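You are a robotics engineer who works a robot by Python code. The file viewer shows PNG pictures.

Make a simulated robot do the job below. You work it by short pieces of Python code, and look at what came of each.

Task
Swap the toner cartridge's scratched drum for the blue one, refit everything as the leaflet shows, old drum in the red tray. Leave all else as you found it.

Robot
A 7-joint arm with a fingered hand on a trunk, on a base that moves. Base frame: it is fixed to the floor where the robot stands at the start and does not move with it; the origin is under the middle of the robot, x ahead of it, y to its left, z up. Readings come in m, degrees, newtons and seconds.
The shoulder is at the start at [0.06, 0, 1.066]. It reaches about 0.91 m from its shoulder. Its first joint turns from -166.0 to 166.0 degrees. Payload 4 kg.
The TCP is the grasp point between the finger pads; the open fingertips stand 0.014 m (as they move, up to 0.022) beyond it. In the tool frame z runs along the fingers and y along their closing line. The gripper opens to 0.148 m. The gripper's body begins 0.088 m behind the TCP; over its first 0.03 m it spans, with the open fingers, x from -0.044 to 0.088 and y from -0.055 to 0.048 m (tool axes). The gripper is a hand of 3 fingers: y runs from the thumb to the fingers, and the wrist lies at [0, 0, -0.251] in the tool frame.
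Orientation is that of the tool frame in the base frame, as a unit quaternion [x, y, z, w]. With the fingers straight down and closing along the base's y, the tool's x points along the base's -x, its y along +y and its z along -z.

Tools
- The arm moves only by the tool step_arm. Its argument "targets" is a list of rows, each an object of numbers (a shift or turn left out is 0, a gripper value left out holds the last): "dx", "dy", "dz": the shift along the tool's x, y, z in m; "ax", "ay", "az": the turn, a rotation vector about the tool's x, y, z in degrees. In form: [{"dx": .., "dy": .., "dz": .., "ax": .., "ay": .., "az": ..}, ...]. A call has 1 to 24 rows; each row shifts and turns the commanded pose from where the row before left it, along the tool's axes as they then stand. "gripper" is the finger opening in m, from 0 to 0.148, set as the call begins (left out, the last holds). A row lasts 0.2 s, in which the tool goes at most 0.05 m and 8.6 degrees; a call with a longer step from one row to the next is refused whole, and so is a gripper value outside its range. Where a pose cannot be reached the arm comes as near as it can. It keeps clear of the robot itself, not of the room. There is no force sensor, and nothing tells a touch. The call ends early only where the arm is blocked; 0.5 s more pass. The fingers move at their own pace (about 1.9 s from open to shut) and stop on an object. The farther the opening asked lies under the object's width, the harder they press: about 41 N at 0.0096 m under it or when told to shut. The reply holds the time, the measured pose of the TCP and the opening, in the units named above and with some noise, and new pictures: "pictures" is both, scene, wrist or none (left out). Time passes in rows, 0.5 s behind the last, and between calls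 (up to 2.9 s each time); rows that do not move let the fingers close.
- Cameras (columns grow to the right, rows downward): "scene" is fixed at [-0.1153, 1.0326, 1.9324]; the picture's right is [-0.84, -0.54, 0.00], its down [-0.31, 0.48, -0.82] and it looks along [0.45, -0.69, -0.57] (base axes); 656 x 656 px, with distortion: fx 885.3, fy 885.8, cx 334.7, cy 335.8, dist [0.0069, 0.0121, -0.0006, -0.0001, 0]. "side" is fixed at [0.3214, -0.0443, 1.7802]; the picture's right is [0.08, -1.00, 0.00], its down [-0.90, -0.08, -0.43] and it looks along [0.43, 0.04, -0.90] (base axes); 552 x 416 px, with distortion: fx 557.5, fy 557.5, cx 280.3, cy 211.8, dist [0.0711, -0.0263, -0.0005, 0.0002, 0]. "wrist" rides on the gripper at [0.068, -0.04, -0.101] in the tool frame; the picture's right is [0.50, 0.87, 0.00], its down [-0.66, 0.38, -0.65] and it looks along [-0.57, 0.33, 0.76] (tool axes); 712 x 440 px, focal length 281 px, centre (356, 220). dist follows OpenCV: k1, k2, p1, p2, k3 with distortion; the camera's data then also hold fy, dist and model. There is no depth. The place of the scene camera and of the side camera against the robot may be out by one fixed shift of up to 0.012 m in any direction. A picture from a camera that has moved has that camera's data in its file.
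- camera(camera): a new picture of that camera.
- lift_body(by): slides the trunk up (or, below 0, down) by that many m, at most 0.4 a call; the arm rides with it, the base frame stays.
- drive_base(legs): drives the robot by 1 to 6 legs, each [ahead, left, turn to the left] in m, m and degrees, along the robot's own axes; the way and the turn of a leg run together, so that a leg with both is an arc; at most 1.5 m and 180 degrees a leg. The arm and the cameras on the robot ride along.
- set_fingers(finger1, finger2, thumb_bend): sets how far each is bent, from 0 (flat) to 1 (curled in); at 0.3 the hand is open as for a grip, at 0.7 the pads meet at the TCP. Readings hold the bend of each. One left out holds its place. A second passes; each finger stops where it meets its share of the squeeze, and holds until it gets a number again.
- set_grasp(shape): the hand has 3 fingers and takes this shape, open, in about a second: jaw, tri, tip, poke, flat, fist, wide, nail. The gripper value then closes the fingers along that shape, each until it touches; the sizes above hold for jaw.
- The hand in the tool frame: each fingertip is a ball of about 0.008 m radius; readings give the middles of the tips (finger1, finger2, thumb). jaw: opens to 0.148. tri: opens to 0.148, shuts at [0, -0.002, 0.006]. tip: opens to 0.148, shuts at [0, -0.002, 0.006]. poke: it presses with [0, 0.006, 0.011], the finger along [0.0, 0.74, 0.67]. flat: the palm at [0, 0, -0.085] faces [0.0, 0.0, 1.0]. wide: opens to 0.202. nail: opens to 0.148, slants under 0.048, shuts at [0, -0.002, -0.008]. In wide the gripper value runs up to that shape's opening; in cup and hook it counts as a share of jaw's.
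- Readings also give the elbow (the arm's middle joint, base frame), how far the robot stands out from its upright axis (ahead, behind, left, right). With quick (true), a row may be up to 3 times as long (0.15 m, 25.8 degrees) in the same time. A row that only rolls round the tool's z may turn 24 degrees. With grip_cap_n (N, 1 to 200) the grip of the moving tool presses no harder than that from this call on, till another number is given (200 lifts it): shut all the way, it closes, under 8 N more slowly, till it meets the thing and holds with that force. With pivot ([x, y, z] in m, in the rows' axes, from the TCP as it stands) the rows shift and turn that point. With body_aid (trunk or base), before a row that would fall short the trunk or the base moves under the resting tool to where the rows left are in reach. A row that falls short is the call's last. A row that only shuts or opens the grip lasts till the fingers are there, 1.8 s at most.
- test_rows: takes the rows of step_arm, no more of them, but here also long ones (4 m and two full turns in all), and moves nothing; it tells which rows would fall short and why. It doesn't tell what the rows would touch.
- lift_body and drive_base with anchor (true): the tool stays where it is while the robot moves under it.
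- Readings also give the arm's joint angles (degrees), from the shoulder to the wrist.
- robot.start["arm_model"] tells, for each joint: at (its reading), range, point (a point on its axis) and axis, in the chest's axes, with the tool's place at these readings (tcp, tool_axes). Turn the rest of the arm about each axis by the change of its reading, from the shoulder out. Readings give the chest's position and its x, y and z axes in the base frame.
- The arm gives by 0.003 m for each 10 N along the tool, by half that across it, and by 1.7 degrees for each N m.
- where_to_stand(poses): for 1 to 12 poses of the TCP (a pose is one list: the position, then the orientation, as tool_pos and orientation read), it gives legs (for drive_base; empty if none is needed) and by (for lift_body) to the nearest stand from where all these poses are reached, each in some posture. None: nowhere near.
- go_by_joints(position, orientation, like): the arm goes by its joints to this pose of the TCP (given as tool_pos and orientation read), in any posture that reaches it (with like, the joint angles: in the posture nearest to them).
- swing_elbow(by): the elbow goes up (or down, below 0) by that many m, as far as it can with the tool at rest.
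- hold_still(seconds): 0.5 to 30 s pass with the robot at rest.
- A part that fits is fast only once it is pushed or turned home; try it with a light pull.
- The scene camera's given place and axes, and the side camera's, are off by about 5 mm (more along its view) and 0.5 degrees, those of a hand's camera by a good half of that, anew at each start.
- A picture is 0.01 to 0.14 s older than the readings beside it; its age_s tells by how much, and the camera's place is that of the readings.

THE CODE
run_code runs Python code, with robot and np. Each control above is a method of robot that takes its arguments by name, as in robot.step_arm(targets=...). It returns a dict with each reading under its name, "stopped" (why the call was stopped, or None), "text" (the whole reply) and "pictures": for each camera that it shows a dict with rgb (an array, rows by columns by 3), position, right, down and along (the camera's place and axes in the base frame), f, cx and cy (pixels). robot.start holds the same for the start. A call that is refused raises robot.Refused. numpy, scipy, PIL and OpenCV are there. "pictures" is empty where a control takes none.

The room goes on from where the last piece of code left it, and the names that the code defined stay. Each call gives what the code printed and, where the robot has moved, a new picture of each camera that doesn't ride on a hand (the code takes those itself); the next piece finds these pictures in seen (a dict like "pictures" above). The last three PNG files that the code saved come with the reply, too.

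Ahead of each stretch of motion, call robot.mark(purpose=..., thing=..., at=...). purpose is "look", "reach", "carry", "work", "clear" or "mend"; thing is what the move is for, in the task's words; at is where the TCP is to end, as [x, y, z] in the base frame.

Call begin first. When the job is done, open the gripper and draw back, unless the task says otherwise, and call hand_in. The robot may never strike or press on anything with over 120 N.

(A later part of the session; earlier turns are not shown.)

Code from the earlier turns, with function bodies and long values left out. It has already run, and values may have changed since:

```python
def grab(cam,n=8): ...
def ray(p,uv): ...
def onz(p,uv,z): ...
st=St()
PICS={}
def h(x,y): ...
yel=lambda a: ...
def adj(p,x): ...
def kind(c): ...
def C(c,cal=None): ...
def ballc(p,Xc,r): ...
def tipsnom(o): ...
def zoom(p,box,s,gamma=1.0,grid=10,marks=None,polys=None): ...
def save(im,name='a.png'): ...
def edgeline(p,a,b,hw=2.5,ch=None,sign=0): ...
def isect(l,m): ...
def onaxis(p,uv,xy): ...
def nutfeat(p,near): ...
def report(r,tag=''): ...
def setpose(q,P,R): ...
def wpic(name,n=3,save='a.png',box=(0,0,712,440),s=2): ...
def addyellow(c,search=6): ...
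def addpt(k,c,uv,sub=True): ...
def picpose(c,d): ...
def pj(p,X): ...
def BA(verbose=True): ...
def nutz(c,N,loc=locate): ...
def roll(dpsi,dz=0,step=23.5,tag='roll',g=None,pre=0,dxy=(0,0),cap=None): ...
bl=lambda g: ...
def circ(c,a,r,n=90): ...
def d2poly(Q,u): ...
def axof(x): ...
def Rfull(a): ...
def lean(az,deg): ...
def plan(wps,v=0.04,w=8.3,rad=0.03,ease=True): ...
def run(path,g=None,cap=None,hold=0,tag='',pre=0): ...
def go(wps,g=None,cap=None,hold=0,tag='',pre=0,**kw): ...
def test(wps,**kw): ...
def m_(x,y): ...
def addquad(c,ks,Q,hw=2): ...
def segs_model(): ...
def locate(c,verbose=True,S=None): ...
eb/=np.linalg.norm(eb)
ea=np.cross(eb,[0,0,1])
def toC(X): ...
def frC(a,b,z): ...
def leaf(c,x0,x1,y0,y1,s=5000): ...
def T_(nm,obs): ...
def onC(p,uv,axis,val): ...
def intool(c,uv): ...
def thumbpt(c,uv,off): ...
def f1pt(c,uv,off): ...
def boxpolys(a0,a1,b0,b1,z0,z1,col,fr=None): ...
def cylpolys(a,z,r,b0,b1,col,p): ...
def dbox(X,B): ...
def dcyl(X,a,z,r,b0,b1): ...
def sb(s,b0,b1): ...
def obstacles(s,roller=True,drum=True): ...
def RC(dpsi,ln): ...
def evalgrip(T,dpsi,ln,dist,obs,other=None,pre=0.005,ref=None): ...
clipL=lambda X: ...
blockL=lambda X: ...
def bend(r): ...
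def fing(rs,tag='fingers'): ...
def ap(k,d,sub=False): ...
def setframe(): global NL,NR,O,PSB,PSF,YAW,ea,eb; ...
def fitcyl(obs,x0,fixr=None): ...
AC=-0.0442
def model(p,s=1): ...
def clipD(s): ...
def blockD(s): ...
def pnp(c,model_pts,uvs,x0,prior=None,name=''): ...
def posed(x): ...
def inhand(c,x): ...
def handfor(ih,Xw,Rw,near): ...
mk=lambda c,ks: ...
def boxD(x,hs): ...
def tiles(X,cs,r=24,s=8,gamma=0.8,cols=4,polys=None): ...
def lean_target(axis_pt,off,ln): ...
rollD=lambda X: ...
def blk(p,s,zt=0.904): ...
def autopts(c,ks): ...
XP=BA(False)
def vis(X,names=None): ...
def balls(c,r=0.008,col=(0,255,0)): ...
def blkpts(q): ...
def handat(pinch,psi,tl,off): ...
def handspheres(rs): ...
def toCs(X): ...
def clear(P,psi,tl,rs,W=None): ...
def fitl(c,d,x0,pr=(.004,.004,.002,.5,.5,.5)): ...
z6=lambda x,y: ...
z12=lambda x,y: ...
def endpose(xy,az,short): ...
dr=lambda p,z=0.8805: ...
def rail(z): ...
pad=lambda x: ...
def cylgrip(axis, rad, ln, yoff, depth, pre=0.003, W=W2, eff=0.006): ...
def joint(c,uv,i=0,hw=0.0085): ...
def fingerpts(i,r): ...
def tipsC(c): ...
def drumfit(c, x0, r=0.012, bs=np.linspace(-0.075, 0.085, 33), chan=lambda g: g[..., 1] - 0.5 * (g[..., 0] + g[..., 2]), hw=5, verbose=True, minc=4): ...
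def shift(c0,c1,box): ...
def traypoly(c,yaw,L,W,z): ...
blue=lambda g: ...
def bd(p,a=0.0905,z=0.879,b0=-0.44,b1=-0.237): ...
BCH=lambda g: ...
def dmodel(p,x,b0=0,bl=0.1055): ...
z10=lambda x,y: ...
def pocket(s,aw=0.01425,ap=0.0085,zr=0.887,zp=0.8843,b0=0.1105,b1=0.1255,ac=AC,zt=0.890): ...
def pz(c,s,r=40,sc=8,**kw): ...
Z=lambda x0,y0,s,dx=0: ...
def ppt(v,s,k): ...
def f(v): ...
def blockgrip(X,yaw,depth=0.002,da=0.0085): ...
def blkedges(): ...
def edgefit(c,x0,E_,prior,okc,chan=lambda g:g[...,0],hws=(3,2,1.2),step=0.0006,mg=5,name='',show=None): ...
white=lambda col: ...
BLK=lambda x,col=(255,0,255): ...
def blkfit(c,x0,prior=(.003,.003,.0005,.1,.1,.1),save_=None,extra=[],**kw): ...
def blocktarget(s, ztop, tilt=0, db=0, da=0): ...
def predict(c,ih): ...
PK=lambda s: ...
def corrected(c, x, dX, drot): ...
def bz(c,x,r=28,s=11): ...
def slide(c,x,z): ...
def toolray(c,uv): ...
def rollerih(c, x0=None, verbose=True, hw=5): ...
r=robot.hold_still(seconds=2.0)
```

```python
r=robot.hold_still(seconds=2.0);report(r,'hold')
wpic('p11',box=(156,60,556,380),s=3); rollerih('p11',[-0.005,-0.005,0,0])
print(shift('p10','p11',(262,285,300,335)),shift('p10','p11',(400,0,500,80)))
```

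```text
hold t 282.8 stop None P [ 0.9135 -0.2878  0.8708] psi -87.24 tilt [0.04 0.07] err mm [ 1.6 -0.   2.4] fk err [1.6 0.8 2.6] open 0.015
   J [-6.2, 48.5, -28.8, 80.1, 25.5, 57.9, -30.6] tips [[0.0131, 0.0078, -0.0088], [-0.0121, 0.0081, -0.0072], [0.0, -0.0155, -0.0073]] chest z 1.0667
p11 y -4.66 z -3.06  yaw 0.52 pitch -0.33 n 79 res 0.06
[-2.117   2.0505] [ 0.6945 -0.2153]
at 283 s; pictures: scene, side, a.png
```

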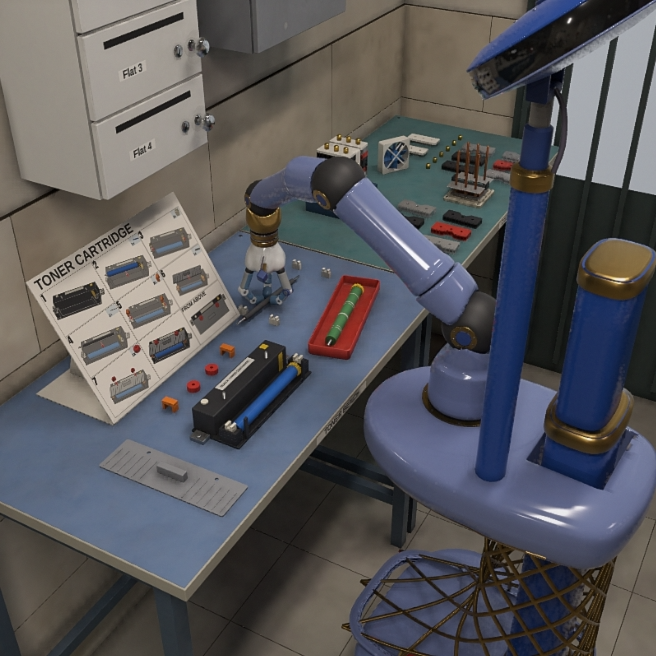

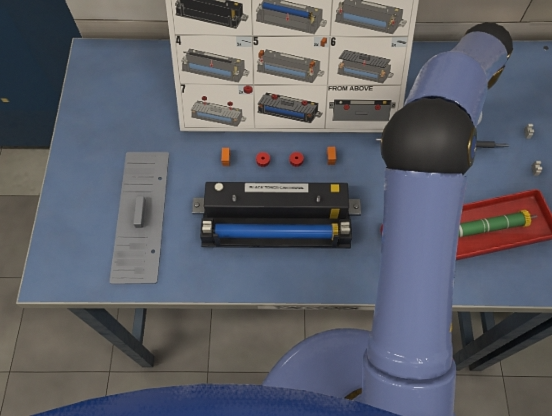

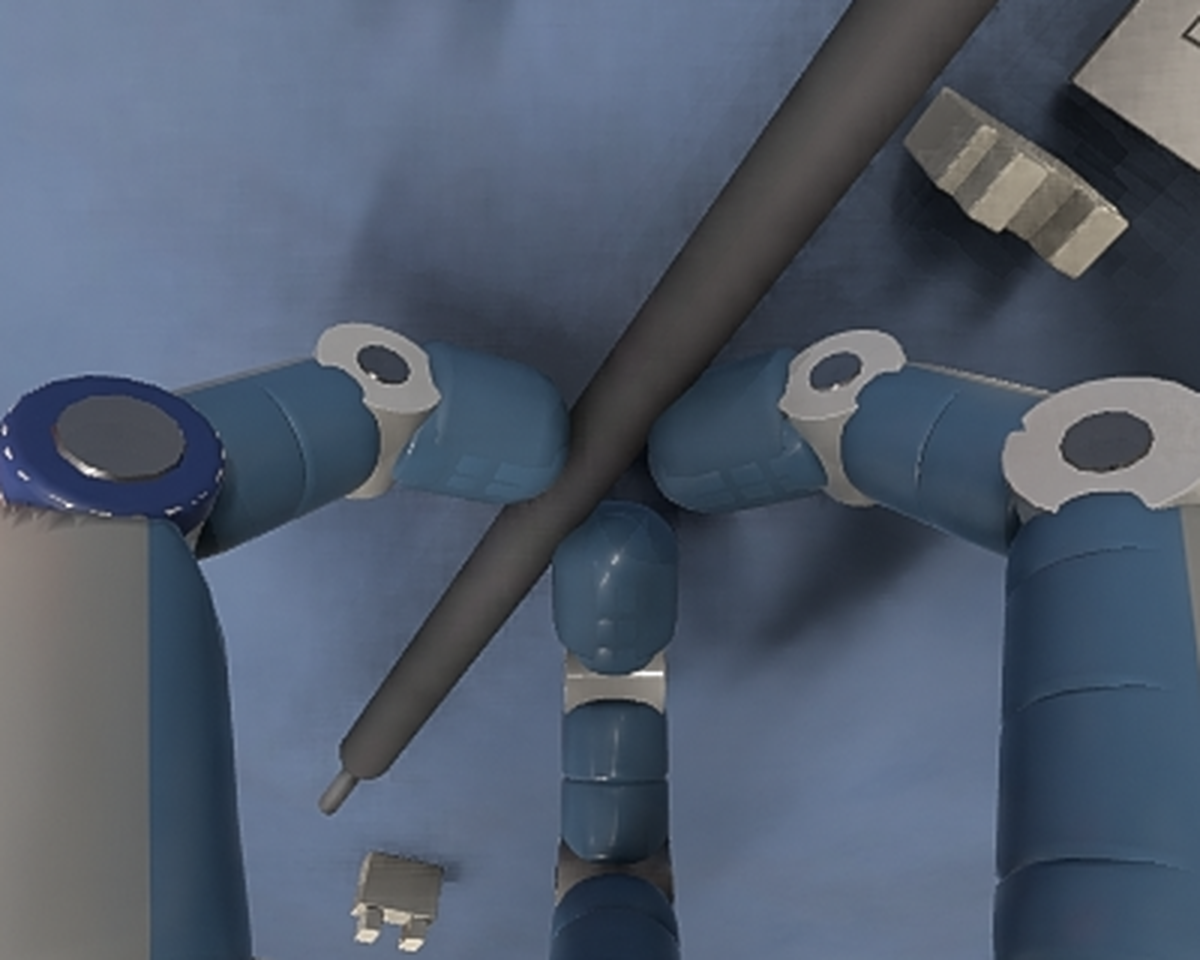

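```python
print({k:(np.round(v,4) if isinstance(v,np.ndarray) else v) for k,v in XP.items()})
for b in (-0.2445,-0.475):
    X=frC(0.0895,b,0.877);print(b,vis(X))
```

```text
{'yFR': array([ 0.769 , -0.1017,  0.9114]), 'yFL': array([ 0.7679, -0.0877,  0.9114]), 'yBL': array([ 0.7819, -0.0866,  0.9114]), 'yBR': array([ 0.783 , -0.1006,  0.9115]), 'labF': array([ 0.7634, -0.0485,  0.9117]), 'labB': array([ 0.7804, -0.0471,  0.9119]), 'leafRB': array([ 0.9314, -0.214 ,  0.8649]), 'yc': array([ 0.7755, -0.0942,  0.9117]), 'studR': array([ 0.7494, -0.0666,  0.9255]), 'screwR': array([ 0.7647, -0.1369,  0.8694]), 'white': array([0.7597, 0.1071, 0.9134]), 'rib1': array([ 0.735 , -0.0409,  0.9152]), 'axleL': array([ 0.8518, -0.2231,  0.8791]), 'nutL': array([0.7385, 0.0767, 0.9267]), 'screwL': array([0.7421, 0.1489, 0.8713]), 'covFL': array([0.6669, 0.1274, 0.913 ]), 'covFR': array([ 0.6887, -0.1296,  0.91  ]), 'covBL': array([0.7445, 0.134 , 0.9155]), 'baseFL': array([0.6662, 0.1303, 0.863 ]), 'trayFL': array([ 0.6429, -0.2042,  0.8868]), 'trayBL': array([ 0.7276, -0.1811,  0.8846]), 'trayBR': array([ 0.8174, -0.4526,  0.8832]), 'rest2L': array([ 0.9294, -0.224 ,  0.8836]), 'rest2R': array([ 0.948 , -0.4511,  0.8838]), 'leafLB': array([0.8983, 0.2054, 0.8642]), 'labLB': array([0.7719, 0.0622, 0.9119]), 'labLF': array([0.7548, 0.0609, 0.9118]), 'studL': array([0.7377, 0.0768, 0.9255]), 'kLFo': array([0.6763, 0.1252, 0.9097]), 'kLBo': array([0.7033, 0.1278, 0.9102]), 'kLBi': array([0.7045, 0.1139, 0.9102]), 'kLFi': array([0.6773, 0.112 , 0.9107]), 'kLFob': array([0.6761, 0.1259, 0.8916]), 'lugLFo': array([0.7272, 0.1555, 0.8686]), 'lugLBo': array([0.7568, 0.1575, 0.8674]), 'nutPL': array([0.8472, 0.0398, 0.8726]), 's2LF': array([ 0.9259, -0.226 ,  0.8803]), 's2LB': array([ 0.9383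, -0.225 ,  0.8803]), 's2RF': array([ 0.9442, -0.4555,  0.8801]), 's2RB': array([ 0.9568, -0.4546,  0.88  ]), 'nutPR': array([ 0.8535, -0.0223,  0.8724]), 'kRa': array([ 0.695 , -0.1098,  0.9099]), 'kRb': array([ 0.7239, -0.1227,  0.9079]), 'bRiF': array([ 0.7006, -0.1099,  0.9011]), 'bRiB': array([ 0.7161, -0.1085,  0.9014]), 'bRoB': array([ 0.717 , -0.122 ,  0.9018]), 'bRoF': array([ 0.7015, -0.1223,  0.9023])}
-0.2445 [('w1', 0.512), ('w0', 0.732), ('w2', 0.352), ('w3', 0.306), ('S', 1.91), ('D', 1.058), ('n1', 0.311), ('S1', 1.91), ('S2', 1.91), ('D2', 1.058), ('S3', 1.91), ('D3', 1.058), ('D4', 1.058), ('S4', 1.91), ('k1', 0.494), ('k2', 0.485), ('k3', 0.485), ('k4', 0.488), ('k4b', 0.488), ('k5', 0.498), ('k6', 0.416), ('r0', 0.304), ('r1', 0.293), ('r2', 0.292), ('r3', 0.309), ('r4', 0.238), ('o0', 0.396), ('o1', 0.387), ('o2', 0.386), ('o3', 0.397), ('S6', 1.91), ('D6', 1.058), ('S7', 1.91), ('D7', 1.058), ('b0', 0.299), ('b1', 0.292), ('b2', 0.294), ('S8', 1.91), ('b3', 0.292), ('b4', 0.293), ('b5', 0.185), ('b6', 0.182), ('b7', 0.487), ('b8', 0.482), ('b9', 0.481), ('b10', 0.485), ('b11', 0.504), ('S9', 1.91), ('D9', 1.058), ('f0', 0.564), ('S10', 1.91), ('D10', 1.058), ('f1', 0.567), ('f2', 0.562), ('f3', 0.556), ('f4', 0.556), ('f5', 0.558), ('f6', 0.515), ('S11', 1.91), ('f7', 0.515), ('g0', 0.395), ('g1', 0.384), ('g2', 0.383), ('g3', 0.381), ('g4', 0.385), ('g5', 0.385), ('g6', 0.222), ('g7', 0.222), ('S12', 1.91), ('h3', 0.392), ('S13', 1.91), ('D13', 1.058), ('h4', 0.383), ('S14', 1.91), ('D14', 1.058), ('h5', 0.384), ('S15', 1.91), ('D15', 1.058), ('i0', 0.196), ('i1', 0.182), ('i2', 0.183), ('i3', 0.292), ('i4', 0.286), ('i5', 0.286), ('i6', 0.286), ('i7', 0.287), ('i8', 0.287), ('i9', 0.303), ('S16', 1.91), ('i10', 0.3), ('i11', 0.3), ('i12', 0.312),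 ('j3', 0.489), ('j4', 0.486), ('j5', 0.486), ('j6', 0.49), ('j7', 0.488), ('S17', 1.91)]
-0.475 [('w1', 0.484), ('w0', 0.776), ('w2', 0.492), ('w3', 0.494), ('S', 2.079), ('D', 1.132), ('n1', 0.517), ('S1', 2.079), ('S2', 2.079), ('D2', 1.132), ('S3', 2.079), ('D3', 1.132), ('D4', 1.132), ('S4', 2.079), ('k1', 0.707), ('k5', 0.709), ('r0', 0.484), ('r1', 0.478), ('r2', 0.478), ('r3', 0.488), ('r4', 0.455), ('o0', 0.596), ('o1', 0.59), ('o2', 0.589), ('o3', 0.596), ('o4', 0.222), ('S6', 2.079), ('D6', 1.132), ('S7', 2.079), ('D7', 1.132), ('b0', 0.483), ('b1', 0.479), ('b2', 0.48), ('S8', 2.079), ('b3', 0.479), ('b4', 0.48), ('b5', 0.379), ('b6', 0.376), ('b7', 0.7), ('b11', 0.731), ('S9', 2.079), ('D9', 1.132), ('f0', 0.782), ('S10', 2.079), ('D10', 1.132), ('f1', 0.784), ('f2', 0.78), ('f3', 0.775), ('f4', 0.776), ('f5', 0.777), ('f6', 0.742), ('S11', 2.079), ('f7', 0.742), ('g0', 0.594), ('g1', 0.587), ('g4', 0.588), ('g5', 0.588), ('g6', 0.295), ('g7', 0.296), ('h0', 0.233), ('S12', 2.079), ('h1', 0.22), ('h2', 0.22), ('h3', 0.593), ('S13', 2.079), ('D13', 1.132), ('S14', 2.079), ('D14', 1.132), ('S15', 2.079), ('D15', 1.132), ('i0', 0.383), ('i1', 0.375), ('i2', 0.375), ('i3', 0.475), ('i4', 0.472), ('i5', 0.473), ('i6', 0.473), ('i7', 0.473), ('i8', 0.473), ('i9', 0.486), ('S16', 2.079), ('i10', 0.484), ('i11', 0.484), ('i12', 0.492), ('j3', 0.702), ('j4', 0.7), ('j5', 0.7), ('j6', 0.703), ('p0', 0.272), ('S17', 2.079), ('p1', 0.257), ('p2', 0.256), ('p3', 0.256), ('p4', 0.256), ('p5', 0.259), ('p6', 0.259), ('p7', 0.256), ('p8', 0.256), ('p9', 0.26), ('p10', 0.26), ('p11', 0.26)]
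at 283 s; pictures: none, as the robot has not moved
```

```python
XL=frC(0.0895,-0.2445,0.876);XR=frC(0.0895,-0.475,0.876)
save(tiles(XL,['i1','b6','g6','i6','r4','i10'],r=30,s=8,cols=3),'a.png')
save(tiles(XR,['h1','h0','o4','p11','p0','g6'],r=30,s=8,cols=3),'b.png')
save(tiles(frC(0.1696,-0.2445,0.876),['p11','p4','p0','i1','g6','b6'],r=48,s=5,cols=3),'c.png')
```

```text
at 283 s; pictures: a.png, b.png, c.png
```

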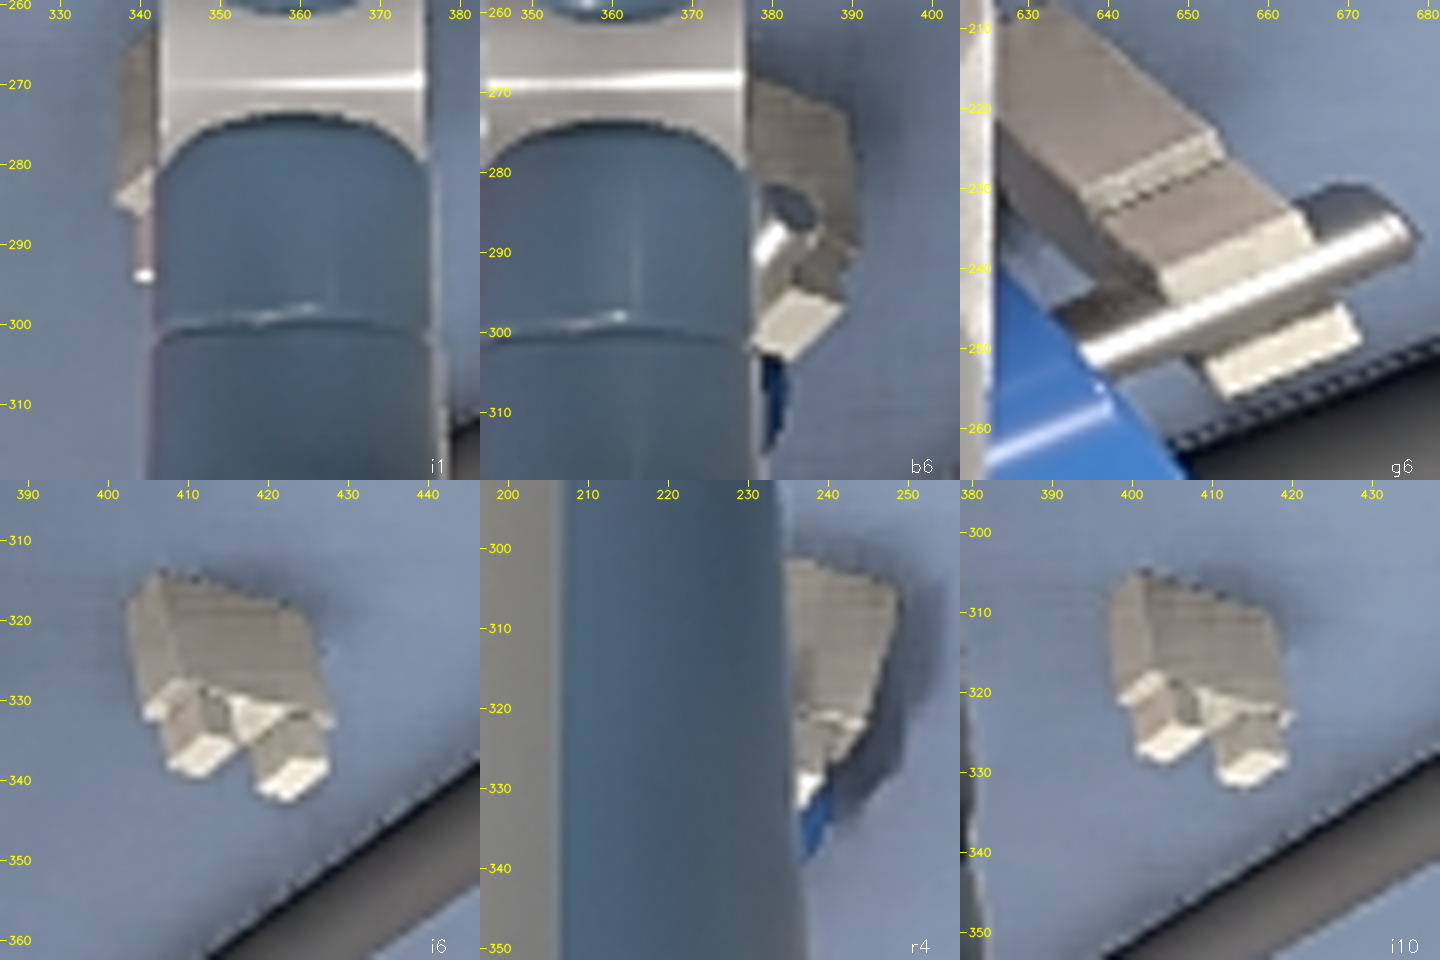

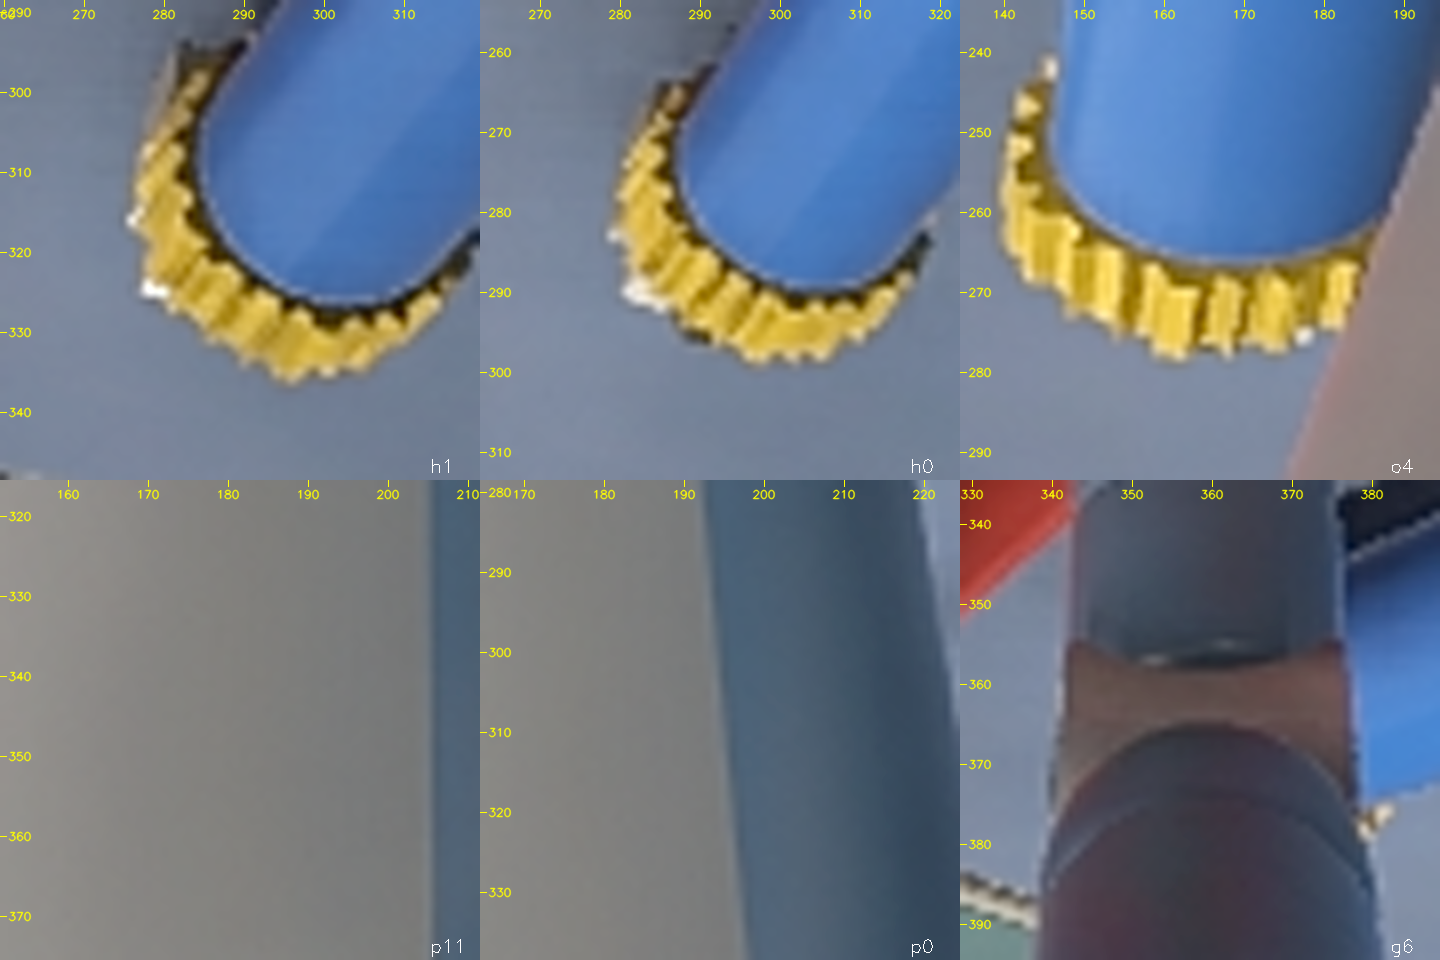

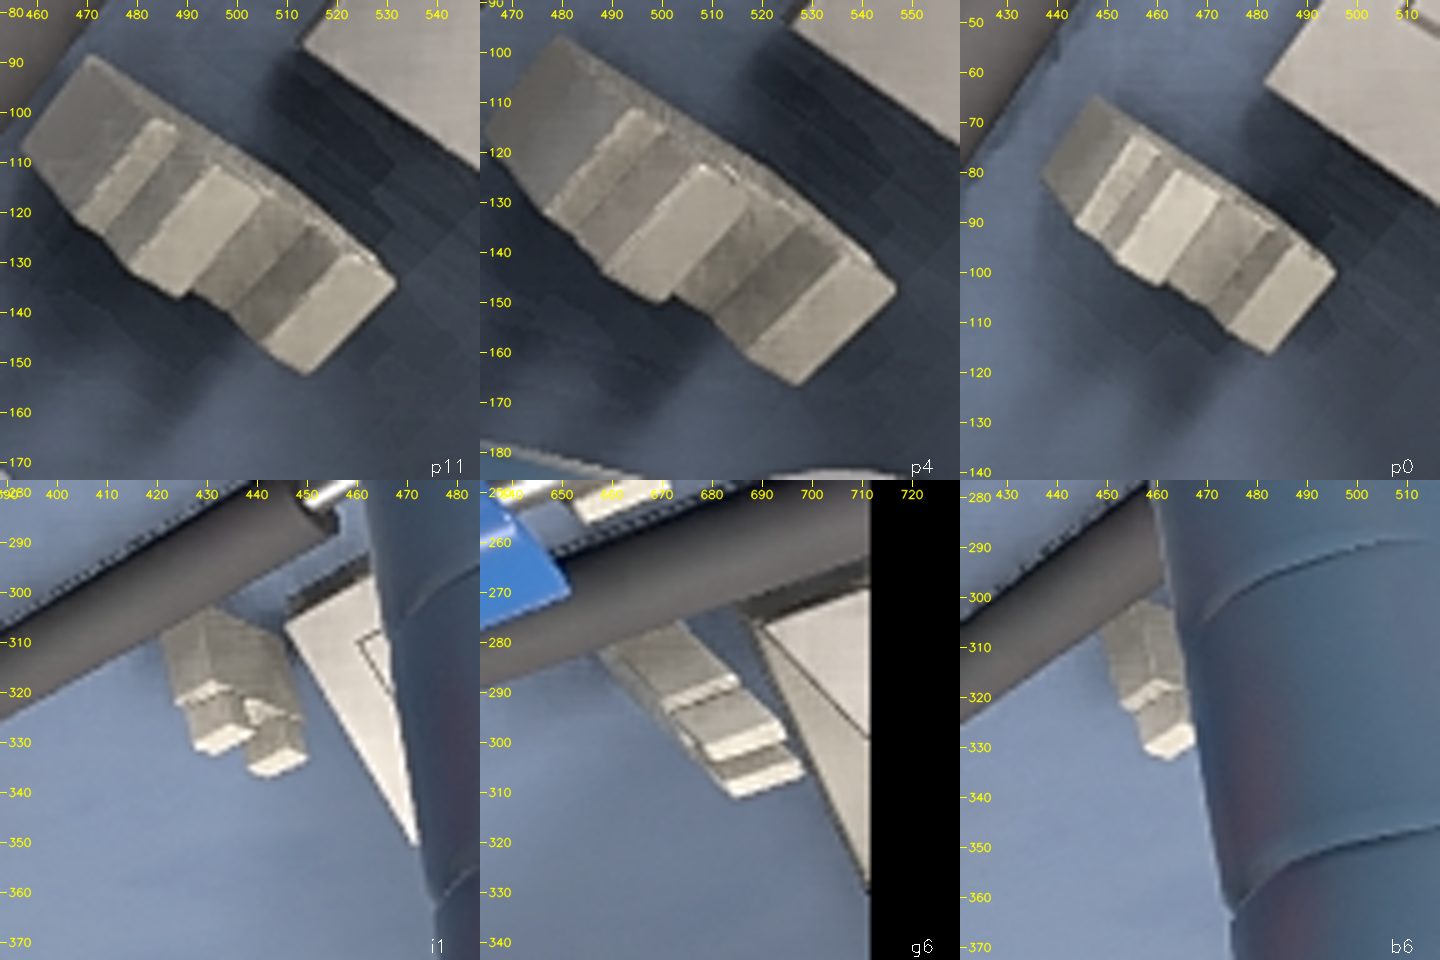

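```python
z11=Z(453,78,5);z4=Z(464,90,5,480);z0=Z(421,46,5,960);zi=lambda x,y:Z(389,278,5)(x,y-480);zg=lambda x,y:Z(634,250,5,480)(x,y-480)
def TR(obs):
    A=np.zeros((3,3));B=np.zeros(3)
    for c,uv in obs.items():
        p=C(c);d=ray(p,uv);d=d/np.linalg.norm(d);M=np.eye(3)-np.outer(d,d);A+=M;B+=M@p['position']
    X=np.linalg.solve(A,B);print((toC(X)*1000).round(1),[np.round(pj(C(c),X)[0]-uv,1).tolist() for c,uv in obs.items()]);return X
TR({'p11':z11(395,284),'p4':z4(895,289),'p0':z0(1336,272),'i1':zi(308,760),'g6':zg(804,772)})
TR({'p11':z11(305,374),'p4':z4(797,384),'p0':z0(1270,352),'i1':zi(268,776),'g6':zg(738,797)})
save(np.hstack([zoom(C('p11'),(255,300,315,385),12,0.8,10),zoom(C('p1'),(255,0,335,57),9,0.8,10)[:,:720].repeat(1,0) if False else np.vstack([zoom(C('p1'),(265,0,325,42),12,0.8,10),zoom(C('p4'),(265,0,325,43),12,0.8,10)])]),'a.png')
```

```text
[ 177.9 -241.1  881.2] [[1.3, 0.8], [1.1, 0.9], [-1.2, 0.8], [-0.4, 0.9], [0.3, -2.2]]
[ 177.9 -248.6  881.2] [[1.7, 0.6], [0.8, 0.7], [-1.1, 0.6], [-0.2, 1.5], [-0.4, -2.7]]
at 283 s; pictures: a.png
```

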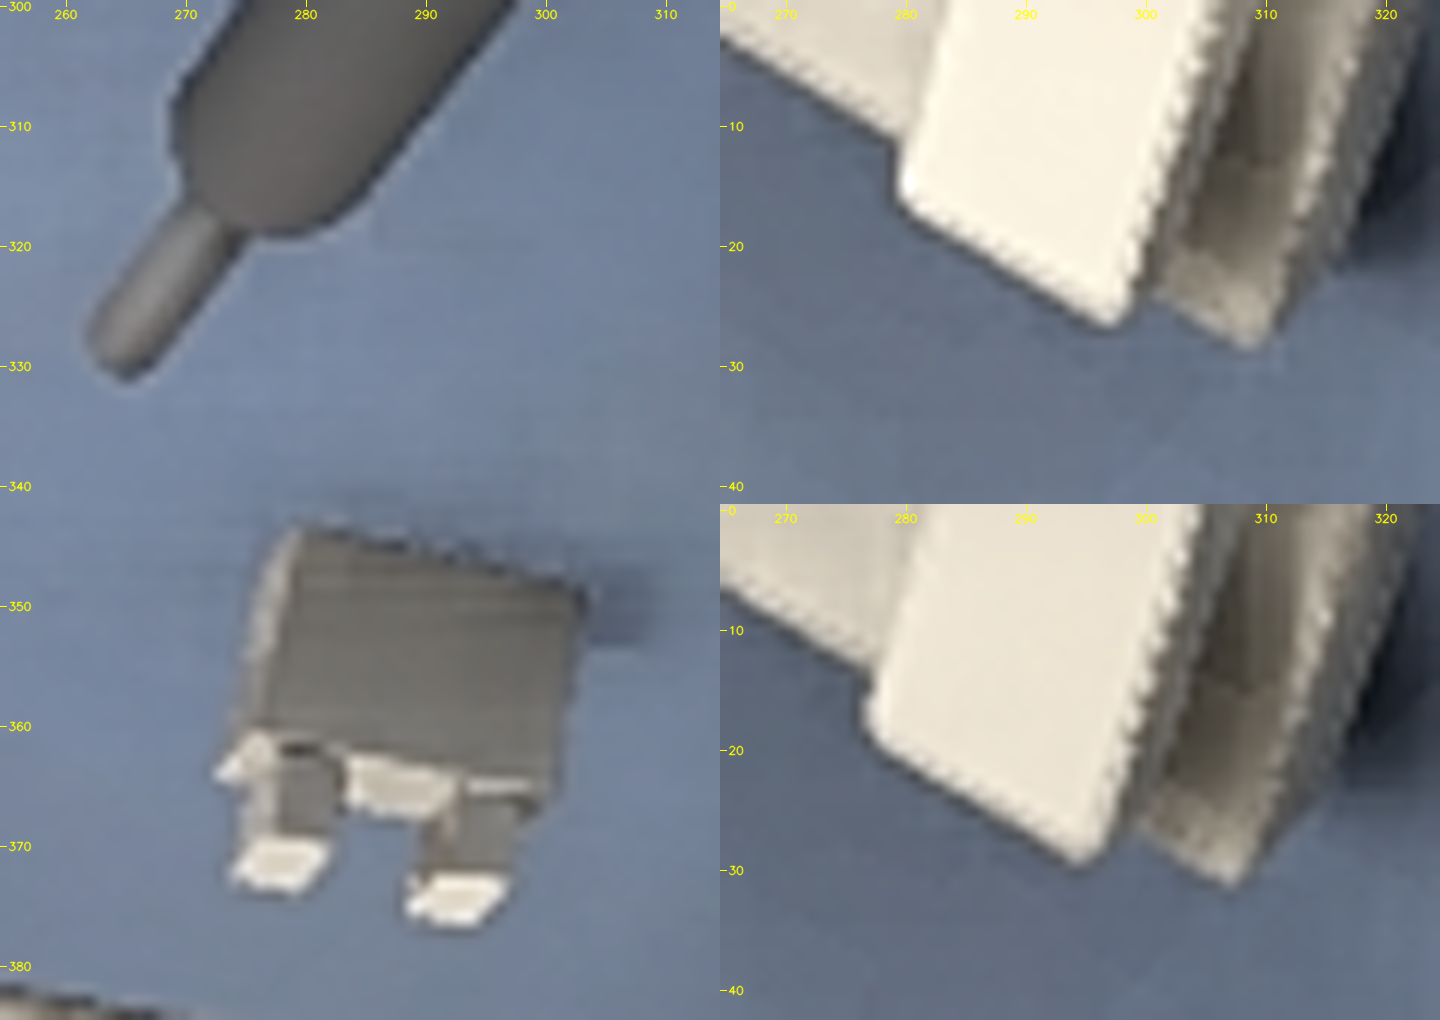

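```python
p=C('p11')
for zt in (0.8805,0.882):
    L=np.array([toC(onz(p,z11(*u),zt)) for u in [(218,167),(260,193),(178,297),(133,272),(357,255),(395,284),(305,374),(270,345)]]);print((L*1000).round(1)[:,:2].tolist(),L.mean(0))
    Rr=np.array([toC(onz(p,u,zt)) for u in [(277.9,371.5),(292.7,374.4)]]);print(Rr,Rr.mean(0))
x=rollerih('p11',[-0.005,-0.003,0,0]);q=PICS['p11']
o,d=toolray('p11',(264.6,328.3))
# far end on the fitted axis
from scipy.optimize import minimize_scalar
ax=lambda s:np.array([s,x[0]+x[2]*s,x[1]+x[3]*s])
s=minimize_scalar(lambda s:np.linalg.norm(np.cross(ax(s)-o,d))/np.linalg.norm(d),bounds=(-.14,-.1),method='bounded');print(s.x,s.fun)
for t in (-0.115,0,0.115): print(toC(q['P']+q['R']@ax(t)))
print(toC(q['P']))
for c in ('p3','p4','p7'): 
    xx=rollerih(c);qq=PICS[c];print([toC(qq['P']+qq['R']@np.array([s,xx[0]+xx[2]*s,xx[1]+xx[3]*s])) for s in (-0.115,0,0.115)])
```

```text
[[161.3, -241.1], [165.0, -241.1], [165.5, -248.8], [161.5, -248.9], [173.9, -241.0], [177.9, -241.2], [177.7, -248.8], [173.8, -248.4]] [ 0.1696 -0.2449  0.8805]
[[ 0.1631 -0.4742  0.8805]
 [ 0.1755 -0.4742  0.8805]] [ 0.1693 -0.4742  0.8805]
[[160.4, -241.0], [164.0, -240.9], [164.6, -248.6], [160.6, -248.7], [172.8, -240.9], [176.7, -241.1], [176.6, -248.6], [172.7, -248.2]] [ 0.1686 -0.2447  0.882 ]
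[[ 0.1622 -0.4703  0.882 ]
 [ 0.1744 -0.4702  0.882 ]] [ 0.1683 -0.4702  0.882 ]
p11 y -4.53 z -2.73  yaw 0.42 pitch -0.58 n 79 res 0.06
-0.12297427307982653 1.2066361519286888e-05
[ 0.1373 -0.4203  0.8722]
[ 0.1417 -0.3053  0.8735]
[ 0.1462 -0.1904  0.8748]
[ 0.1463 -0.3055  0.8708]
p3 y -4.48 z -4.77  yaw 0.60 pitch 0.41 n 79 res 0.03
[array([ 0.1375, -0.4205,  0.8661]), array([ 0.1424, -0.3056,  0.8654]), array([ 0.1472, -0.1907,  0.8646])]
p4 y -4.93 z -4.62  yaw 0.55 pitch 0.33 n 79 res 0.05
[array([ 0.1371, -0.4203,  0.8658]), array([ 0.1418, -0.3054,  0.8652]), array([ 0.1465, -0.1905,  0.8646])]
p7 y -4.30 z -5.30  yaw -2.89 pitch 0.44 n 78 res 0.06
[array([ 0.1435, -0.4204,  0.8659]), array([ 0.1414, -0.3053,  0.8653]), array([ 0.1392, -0.1902,  0.8646])]
at 283 s; pictures: none, as the robot has not moved
```

```python
P0=st.P.copy();ps=st.psi
robot.mark(purpose='mend',thing='black roller',at=list(map(float,frC(0.174,-0.3597,0.873))))
pth=[(0.001,-0.008,0.007,0.1),(0.008,-0.030,0.0135,0.5),(0.022,-0.049,0.0145,0.9),(0.0276,-0.0542,0.014,1)]
run([np.r_[P0+ea*a+eb*b+[0,0,z],ps+2.2*f] for a,b,z,f in pth])
wpic('p12');x=rollerih('p12',[-0.0045,-0.002,0,0]);q=PICS['p12']
print([toC(q['P']+q['R']@np.array([s,x[0]+x[2]*s,x[1]+x[3]*s])) for s in (-0.115,0,0.115)])
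save(zoom(C('p12'),(235,290,315,360),12,0.8,10),'b.png')
```

```text
(4 rows) t 284.0 stop None P [ 0.9448 -0.3395  0.8856] psi -85.38 tilt [-0.15  0.23] err mm [1.  0.2 3.2] fk err [1. 0. 3.] open 0.015
   J [1.8, 54.7, -27.8, 64.3, 24.7, 66.8, -33.6] tips [[0.0131, 0.0078, -0.0088], [-0.0121, 0.0081, -0.0072], [0.0, -0.0155, -0.0073]] chest z 1.0667
p12 y -4.25 z -2.05  yaw 0.26 pitch -1.12 n 79 res 0.05
[array([ 0.1687, -0.4745,  0.8849]), array([ 0.169 , -0.3595,  0.8877]), array([ 0.1694, -0.2445,  0.8904])]
at 284 s; pictures: scene, side, a.png, b.png
```

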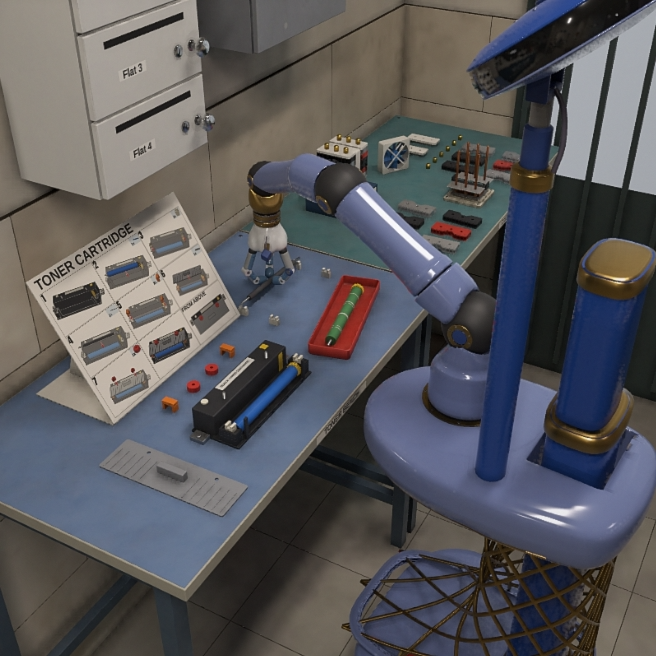

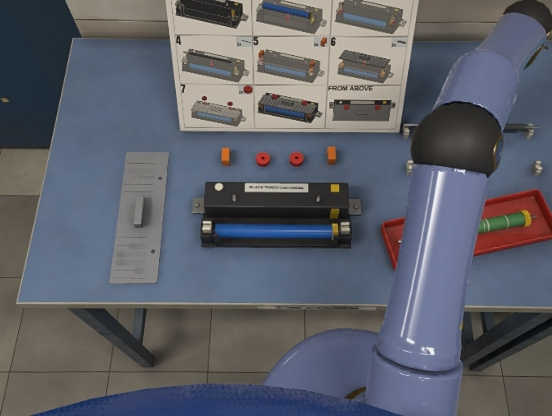

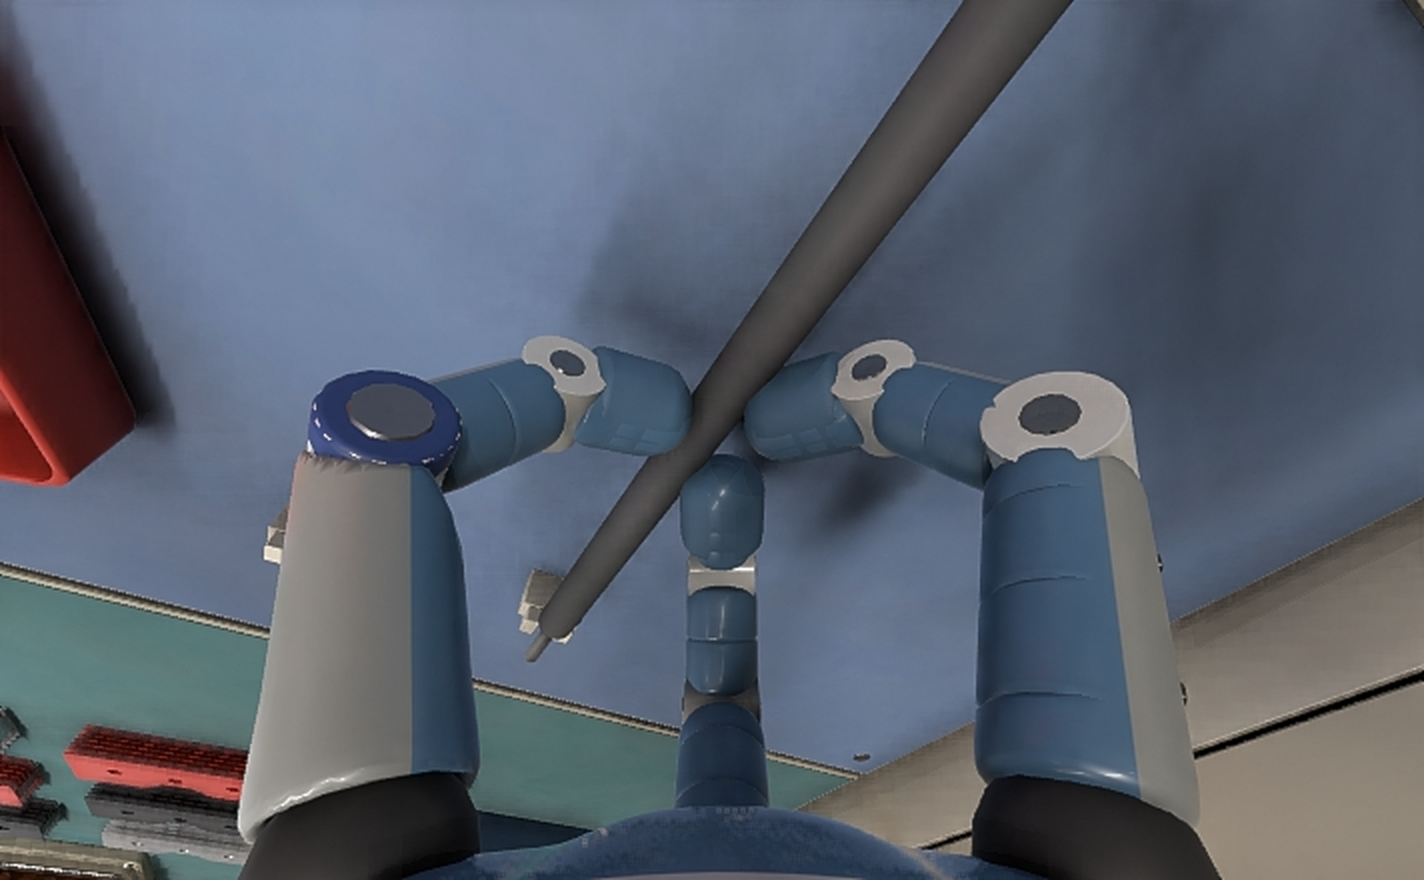

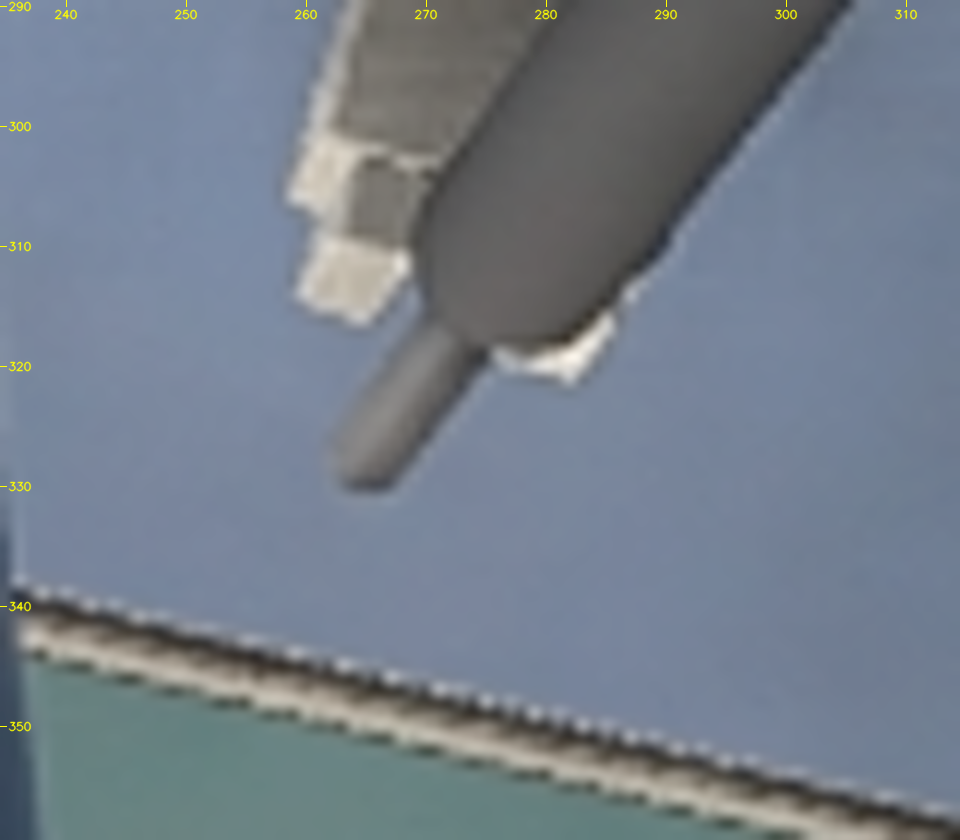

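```python
print(toC(onz(C('p12'),(264.0,312.5),0.8807)))
P0=st.P.copy()
run([np.r_[P0+ea*0.0003+[0,0,-0.007],st.psi],np.r_[P0+ea*0.0003+[0,0,-0.012],st.psi]])
wpic('p13');x=rollerih('p13',[-0.0045,-0.002,0,0]);q=PICS['p13']
print([toC(q['P']+q['R']@np.array([s,x[0]+x[2]*s,x[1]+x[3]*s])) for s in (-0.115,0,0.115)])
s=grab('scene',6);save(zoom(s,(225,245,315,325),11,0.7,10),'b.png')
d=grab('side',6);save(zoom(d,(390,105,550,185),7,0.7,10),'c.png')
```

```text
[ 0.1631 -0.4731  0.8807]
 (2 rows) t 284.7 stop None P [ 0.9462 -0.3395  0.8742] psi -85.35 tilt [-0.12  0.19] err mm [2.2 0.1 3.8] fk err [ 1.9 -0.   3.2] open 0.0155
   J [0.9, 56.1, -29.5, 64.6, 26.8, 65.8, -34.7] tips [[0.0131, 0.0078, -0.0088], [-0.0124, 0.0085, -0.0085], [0.0, -0.0155, -0.0073]] chest z 1.0668
p13 y -4.02 z -2.31  yaw 0.09 pitch 0.13 n 79 res 0.08
[array([ 0.1708, -0.4747,  0.8763]), array([ 0.1707, -0.3597,  0.8765]), array([ 0.1707, -0.2447,  0.8766])]
at 285 s; pictures: scene, side, a.png, b.png, c.png
```

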